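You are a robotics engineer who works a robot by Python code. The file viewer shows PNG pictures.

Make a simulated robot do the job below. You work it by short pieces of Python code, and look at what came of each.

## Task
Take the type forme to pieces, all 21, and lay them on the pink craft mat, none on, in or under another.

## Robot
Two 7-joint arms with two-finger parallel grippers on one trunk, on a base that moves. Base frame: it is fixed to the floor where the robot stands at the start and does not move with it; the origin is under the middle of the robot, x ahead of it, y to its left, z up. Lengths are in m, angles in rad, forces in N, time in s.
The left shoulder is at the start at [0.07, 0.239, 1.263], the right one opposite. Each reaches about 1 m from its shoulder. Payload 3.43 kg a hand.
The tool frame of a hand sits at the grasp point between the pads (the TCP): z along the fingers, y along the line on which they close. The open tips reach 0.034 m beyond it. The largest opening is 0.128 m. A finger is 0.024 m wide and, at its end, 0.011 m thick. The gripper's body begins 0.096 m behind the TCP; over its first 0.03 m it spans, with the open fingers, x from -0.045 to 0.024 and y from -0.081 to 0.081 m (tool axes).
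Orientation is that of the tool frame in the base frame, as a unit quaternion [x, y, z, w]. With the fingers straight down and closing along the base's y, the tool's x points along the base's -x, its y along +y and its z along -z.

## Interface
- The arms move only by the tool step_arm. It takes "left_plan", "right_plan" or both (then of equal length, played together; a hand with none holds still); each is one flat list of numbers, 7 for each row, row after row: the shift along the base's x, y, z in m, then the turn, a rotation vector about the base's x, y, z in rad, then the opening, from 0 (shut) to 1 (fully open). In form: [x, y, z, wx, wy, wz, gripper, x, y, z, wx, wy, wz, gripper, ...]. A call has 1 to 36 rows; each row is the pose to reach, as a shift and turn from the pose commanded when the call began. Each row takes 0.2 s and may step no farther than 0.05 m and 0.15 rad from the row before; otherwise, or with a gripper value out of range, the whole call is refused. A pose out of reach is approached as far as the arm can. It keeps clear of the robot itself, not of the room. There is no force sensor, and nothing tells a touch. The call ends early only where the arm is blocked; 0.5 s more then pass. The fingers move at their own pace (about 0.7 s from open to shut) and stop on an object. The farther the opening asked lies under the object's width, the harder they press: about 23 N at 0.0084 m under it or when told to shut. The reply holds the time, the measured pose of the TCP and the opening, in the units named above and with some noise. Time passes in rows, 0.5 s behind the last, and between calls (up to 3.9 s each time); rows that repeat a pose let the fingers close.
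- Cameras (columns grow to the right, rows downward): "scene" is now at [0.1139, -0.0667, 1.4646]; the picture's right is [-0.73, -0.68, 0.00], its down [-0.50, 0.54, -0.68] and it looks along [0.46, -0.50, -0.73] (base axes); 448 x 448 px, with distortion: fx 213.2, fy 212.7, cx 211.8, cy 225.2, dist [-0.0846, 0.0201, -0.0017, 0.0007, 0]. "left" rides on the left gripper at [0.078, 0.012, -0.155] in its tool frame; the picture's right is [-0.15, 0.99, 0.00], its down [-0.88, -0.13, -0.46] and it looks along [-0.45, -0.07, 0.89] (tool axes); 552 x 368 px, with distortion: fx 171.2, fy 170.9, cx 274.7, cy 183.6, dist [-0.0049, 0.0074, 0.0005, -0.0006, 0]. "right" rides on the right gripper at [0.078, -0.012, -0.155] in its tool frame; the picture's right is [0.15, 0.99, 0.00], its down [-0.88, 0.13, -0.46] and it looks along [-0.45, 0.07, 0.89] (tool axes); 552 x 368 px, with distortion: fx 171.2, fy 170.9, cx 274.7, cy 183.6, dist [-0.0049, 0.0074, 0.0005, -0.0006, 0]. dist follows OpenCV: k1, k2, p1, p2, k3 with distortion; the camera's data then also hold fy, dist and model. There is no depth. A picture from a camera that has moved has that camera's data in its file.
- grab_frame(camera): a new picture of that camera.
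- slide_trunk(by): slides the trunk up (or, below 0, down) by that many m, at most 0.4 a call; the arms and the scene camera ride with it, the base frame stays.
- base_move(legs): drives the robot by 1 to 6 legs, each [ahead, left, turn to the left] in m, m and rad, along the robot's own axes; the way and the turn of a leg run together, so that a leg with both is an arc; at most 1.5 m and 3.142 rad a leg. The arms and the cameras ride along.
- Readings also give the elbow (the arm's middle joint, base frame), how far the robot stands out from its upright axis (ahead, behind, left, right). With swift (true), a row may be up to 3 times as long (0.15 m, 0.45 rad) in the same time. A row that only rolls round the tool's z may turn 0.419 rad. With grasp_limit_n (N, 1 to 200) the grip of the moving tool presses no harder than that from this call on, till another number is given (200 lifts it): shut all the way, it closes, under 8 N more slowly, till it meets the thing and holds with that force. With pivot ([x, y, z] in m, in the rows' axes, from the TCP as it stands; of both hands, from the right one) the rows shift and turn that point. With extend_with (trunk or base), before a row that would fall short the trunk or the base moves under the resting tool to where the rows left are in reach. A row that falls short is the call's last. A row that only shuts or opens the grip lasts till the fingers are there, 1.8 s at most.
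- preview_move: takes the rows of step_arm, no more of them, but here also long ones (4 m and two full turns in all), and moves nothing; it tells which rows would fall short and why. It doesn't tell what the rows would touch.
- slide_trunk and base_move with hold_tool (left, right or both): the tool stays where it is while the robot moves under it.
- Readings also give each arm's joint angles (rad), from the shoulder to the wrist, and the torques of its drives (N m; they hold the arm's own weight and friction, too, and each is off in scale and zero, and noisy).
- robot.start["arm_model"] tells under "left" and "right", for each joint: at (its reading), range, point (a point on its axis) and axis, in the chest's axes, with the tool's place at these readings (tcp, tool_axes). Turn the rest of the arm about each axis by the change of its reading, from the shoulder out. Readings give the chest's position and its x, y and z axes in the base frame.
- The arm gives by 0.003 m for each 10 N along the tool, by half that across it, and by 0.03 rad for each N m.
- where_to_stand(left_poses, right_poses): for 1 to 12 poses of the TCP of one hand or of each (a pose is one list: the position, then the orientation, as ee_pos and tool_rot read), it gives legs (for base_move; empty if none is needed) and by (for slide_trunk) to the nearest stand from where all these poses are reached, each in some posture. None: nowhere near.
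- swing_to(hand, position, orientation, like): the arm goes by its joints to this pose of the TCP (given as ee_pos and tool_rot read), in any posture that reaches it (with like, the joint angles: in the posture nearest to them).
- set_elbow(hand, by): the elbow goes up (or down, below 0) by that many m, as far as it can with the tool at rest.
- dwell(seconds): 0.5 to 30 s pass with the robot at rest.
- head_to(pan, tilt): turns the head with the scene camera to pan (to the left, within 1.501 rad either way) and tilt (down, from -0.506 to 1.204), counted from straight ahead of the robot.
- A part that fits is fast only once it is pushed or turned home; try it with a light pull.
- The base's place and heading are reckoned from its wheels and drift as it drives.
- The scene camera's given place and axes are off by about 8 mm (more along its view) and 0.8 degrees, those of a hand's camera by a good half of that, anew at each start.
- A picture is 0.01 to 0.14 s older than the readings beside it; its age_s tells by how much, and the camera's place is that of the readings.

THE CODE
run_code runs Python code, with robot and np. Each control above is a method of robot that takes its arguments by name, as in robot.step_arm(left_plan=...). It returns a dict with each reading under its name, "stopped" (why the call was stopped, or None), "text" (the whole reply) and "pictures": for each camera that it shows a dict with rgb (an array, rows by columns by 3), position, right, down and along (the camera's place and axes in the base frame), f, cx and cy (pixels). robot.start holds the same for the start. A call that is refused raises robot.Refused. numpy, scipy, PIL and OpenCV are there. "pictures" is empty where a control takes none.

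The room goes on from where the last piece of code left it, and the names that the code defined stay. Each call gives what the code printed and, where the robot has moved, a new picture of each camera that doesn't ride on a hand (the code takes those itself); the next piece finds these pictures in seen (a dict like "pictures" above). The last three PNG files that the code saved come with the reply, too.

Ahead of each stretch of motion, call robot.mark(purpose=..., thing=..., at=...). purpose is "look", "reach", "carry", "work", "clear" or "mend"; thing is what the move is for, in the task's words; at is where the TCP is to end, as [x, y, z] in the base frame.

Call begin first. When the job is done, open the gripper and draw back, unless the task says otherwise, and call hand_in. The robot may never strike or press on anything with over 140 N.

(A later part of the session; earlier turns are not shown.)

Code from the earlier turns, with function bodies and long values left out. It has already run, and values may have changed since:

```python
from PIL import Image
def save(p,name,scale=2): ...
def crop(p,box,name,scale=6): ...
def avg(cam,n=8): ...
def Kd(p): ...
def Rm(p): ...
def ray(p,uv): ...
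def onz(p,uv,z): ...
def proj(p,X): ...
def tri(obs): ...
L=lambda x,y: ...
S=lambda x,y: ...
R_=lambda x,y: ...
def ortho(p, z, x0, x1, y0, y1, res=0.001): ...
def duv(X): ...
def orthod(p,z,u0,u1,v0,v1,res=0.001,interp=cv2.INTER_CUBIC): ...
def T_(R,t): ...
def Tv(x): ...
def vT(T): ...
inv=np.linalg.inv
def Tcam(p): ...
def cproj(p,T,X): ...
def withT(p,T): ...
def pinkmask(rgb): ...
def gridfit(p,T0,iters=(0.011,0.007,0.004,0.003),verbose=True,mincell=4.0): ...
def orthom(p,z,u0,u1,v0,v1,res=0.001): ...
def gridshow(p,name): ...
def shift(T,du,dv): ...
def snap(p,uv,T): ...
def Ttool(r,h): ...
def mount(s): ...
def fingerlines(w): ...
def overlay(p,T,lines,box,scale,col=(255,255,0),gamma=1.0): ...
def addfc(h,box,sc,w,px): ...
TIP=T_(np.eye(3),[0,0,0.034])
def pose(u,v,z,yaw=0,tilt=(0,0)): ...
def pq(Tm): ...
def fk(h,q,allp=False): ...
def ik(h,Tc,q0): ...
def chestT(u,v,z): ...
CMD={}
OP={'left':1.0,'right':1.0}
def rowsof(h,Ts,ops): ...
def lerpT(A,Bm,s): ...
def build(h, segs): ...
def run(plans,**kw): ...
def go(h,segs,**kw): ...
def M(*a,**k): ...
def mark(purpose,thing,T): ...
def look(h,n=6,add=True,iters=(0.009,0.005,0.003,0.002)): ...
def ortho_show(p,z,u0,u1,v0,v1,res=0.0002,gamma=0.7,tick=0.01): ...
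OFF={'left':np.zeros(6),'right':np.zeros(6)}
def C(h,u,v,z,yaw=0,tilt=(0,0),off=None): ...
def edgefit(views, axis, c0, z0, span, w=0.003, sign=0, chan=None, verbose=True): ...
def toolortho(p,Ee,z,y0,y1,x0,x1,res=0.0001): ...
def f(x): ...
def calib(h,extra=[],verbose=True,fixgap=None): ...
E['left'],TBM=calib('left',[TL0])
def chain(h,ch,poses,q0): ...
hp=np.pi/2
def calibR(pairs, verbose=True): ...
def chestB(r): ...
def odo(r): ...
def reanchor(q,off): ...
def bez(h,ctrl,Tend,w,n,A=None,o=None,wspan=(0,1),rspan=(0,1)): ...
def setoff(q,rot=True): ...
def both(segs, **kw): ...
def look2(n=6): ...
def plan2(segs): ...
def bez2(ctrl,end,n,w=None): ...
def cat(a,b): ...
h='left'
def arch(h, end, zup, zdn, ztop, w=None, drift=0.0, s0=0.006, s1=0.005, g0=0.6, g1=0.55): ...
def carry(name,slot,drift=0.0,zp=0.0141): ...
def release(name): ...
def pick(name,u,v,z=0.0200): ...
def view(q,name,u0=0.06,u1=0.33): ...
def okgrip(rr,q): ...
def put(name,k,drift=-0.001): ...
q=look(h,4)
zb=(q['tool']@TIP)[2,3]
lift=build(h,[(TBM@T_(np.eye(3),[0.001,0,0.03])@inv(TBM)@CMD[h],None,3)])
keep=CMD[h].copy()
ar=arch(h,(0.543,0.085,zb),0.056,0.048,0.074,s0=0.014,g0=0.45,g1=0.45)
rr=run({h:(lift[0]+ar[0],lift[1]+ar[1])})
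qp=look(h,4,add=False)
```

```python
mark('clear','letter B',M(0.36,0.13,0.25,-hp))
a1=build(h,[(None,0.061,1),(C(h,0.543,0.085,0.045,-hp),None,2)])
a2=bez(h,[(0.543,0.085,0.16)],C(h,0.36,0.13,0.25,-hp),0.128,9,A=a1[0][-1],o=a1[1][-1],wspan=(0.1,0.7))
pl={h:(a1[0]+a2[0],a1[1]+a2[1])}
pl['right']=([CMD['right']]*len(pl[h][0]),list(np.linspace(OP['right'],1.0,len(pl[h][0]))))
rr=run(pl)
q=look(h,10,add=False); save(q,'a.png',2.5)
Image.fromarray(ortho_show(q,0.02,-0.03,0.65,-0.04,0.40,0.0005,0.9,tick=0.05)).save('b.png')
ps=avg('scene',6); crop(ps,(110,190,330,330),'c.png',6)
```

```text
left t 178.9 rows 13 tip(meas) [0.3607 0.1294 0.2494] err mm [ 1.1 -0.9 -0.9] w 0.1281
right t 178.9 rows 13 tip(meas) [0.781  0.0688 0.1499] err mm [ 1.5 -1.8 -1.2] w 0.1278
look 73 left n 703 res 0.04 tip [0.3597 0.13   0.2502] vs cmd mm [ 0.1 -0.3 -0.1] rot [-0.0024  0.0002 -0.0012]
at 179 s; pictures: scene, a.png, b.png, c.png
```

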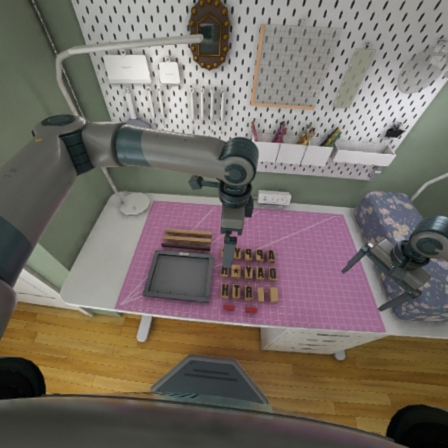

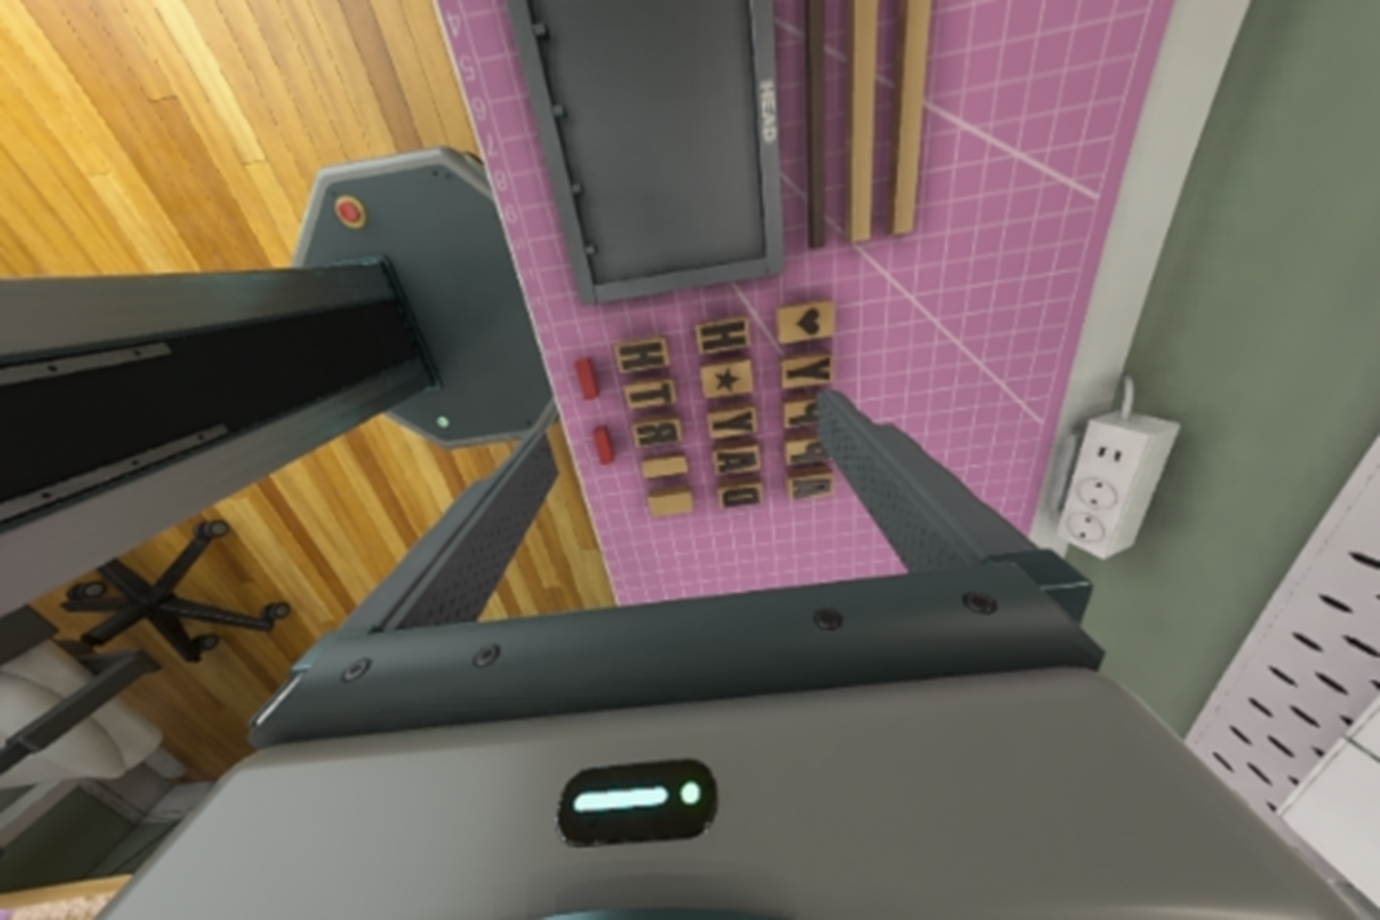

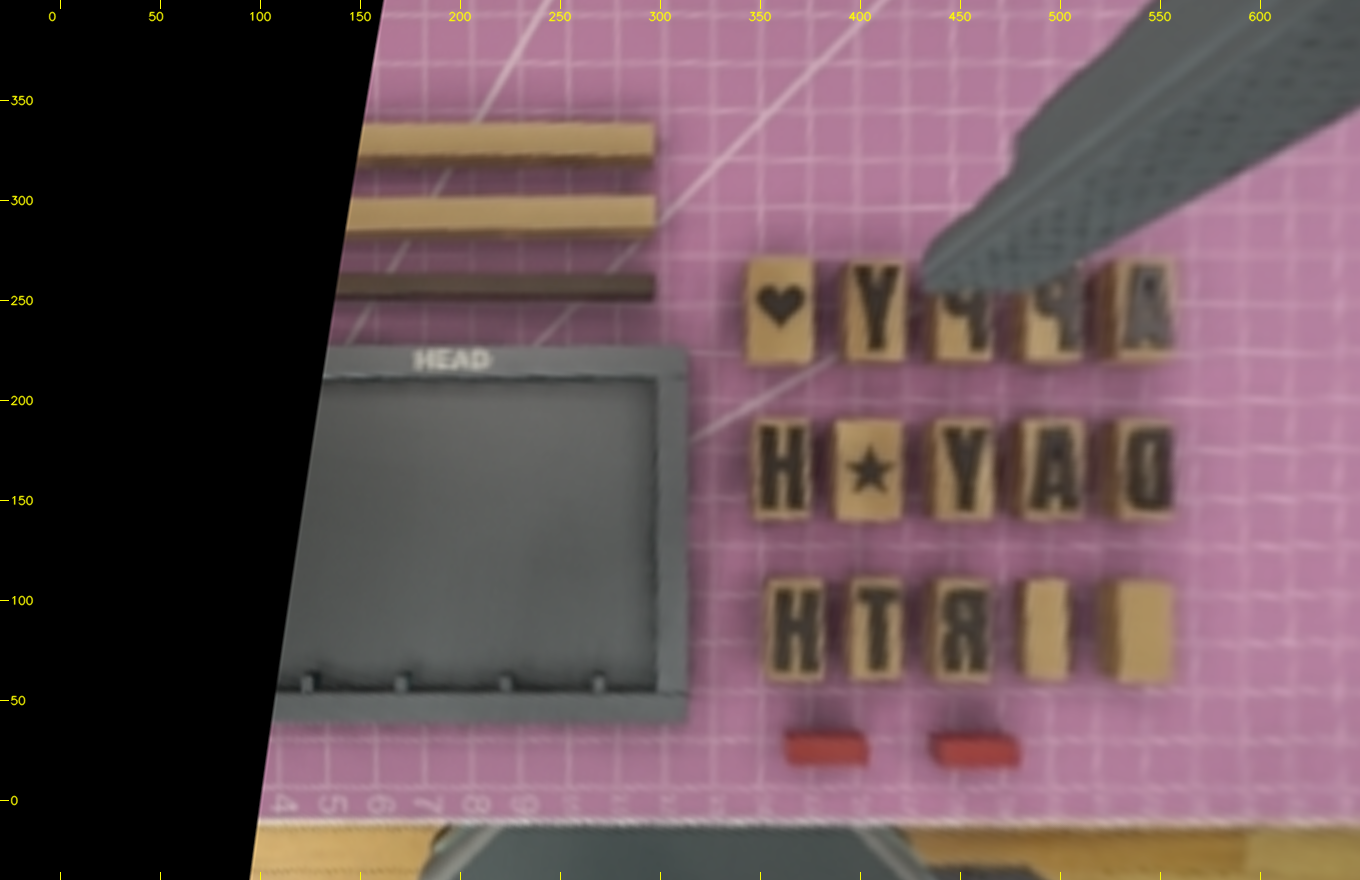

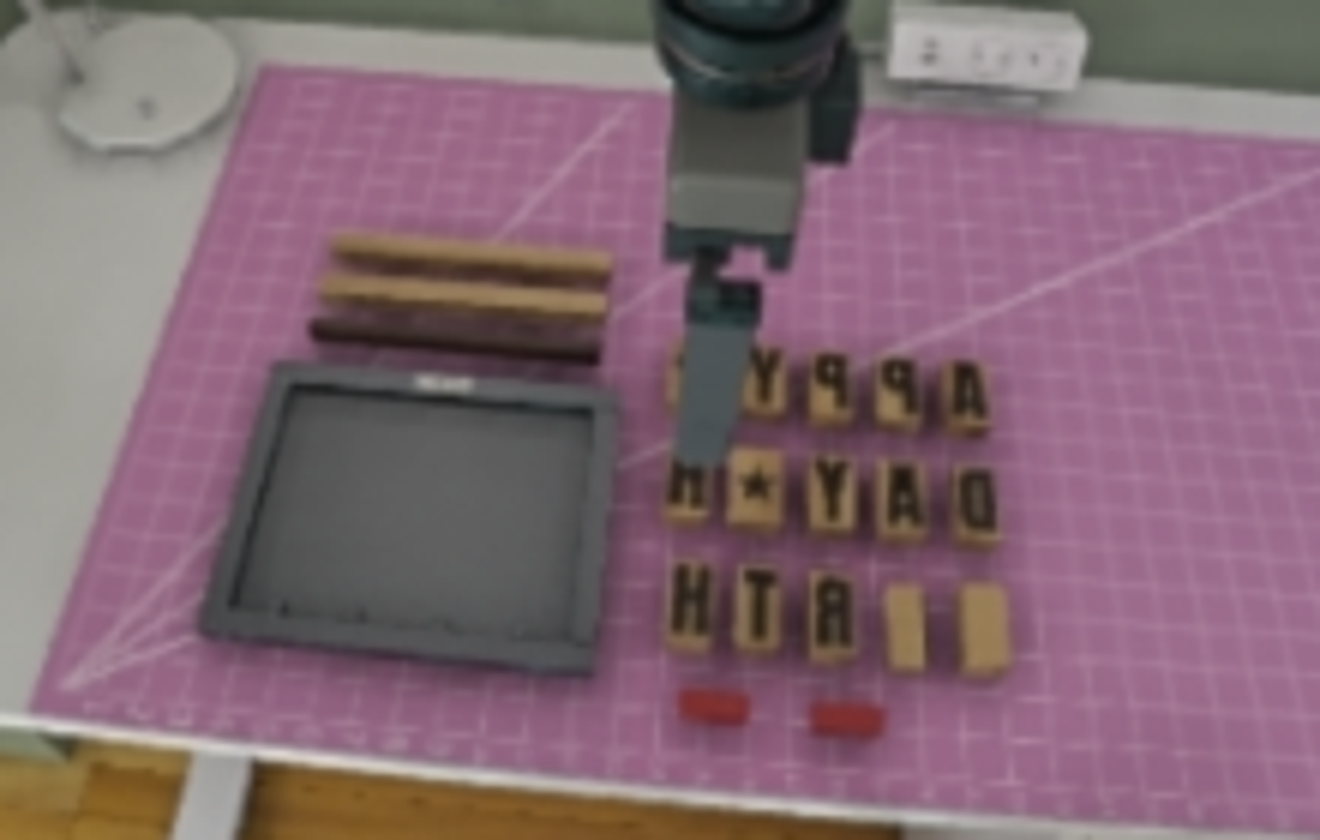

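Request:
hand_in()

```text
Handed in.
```

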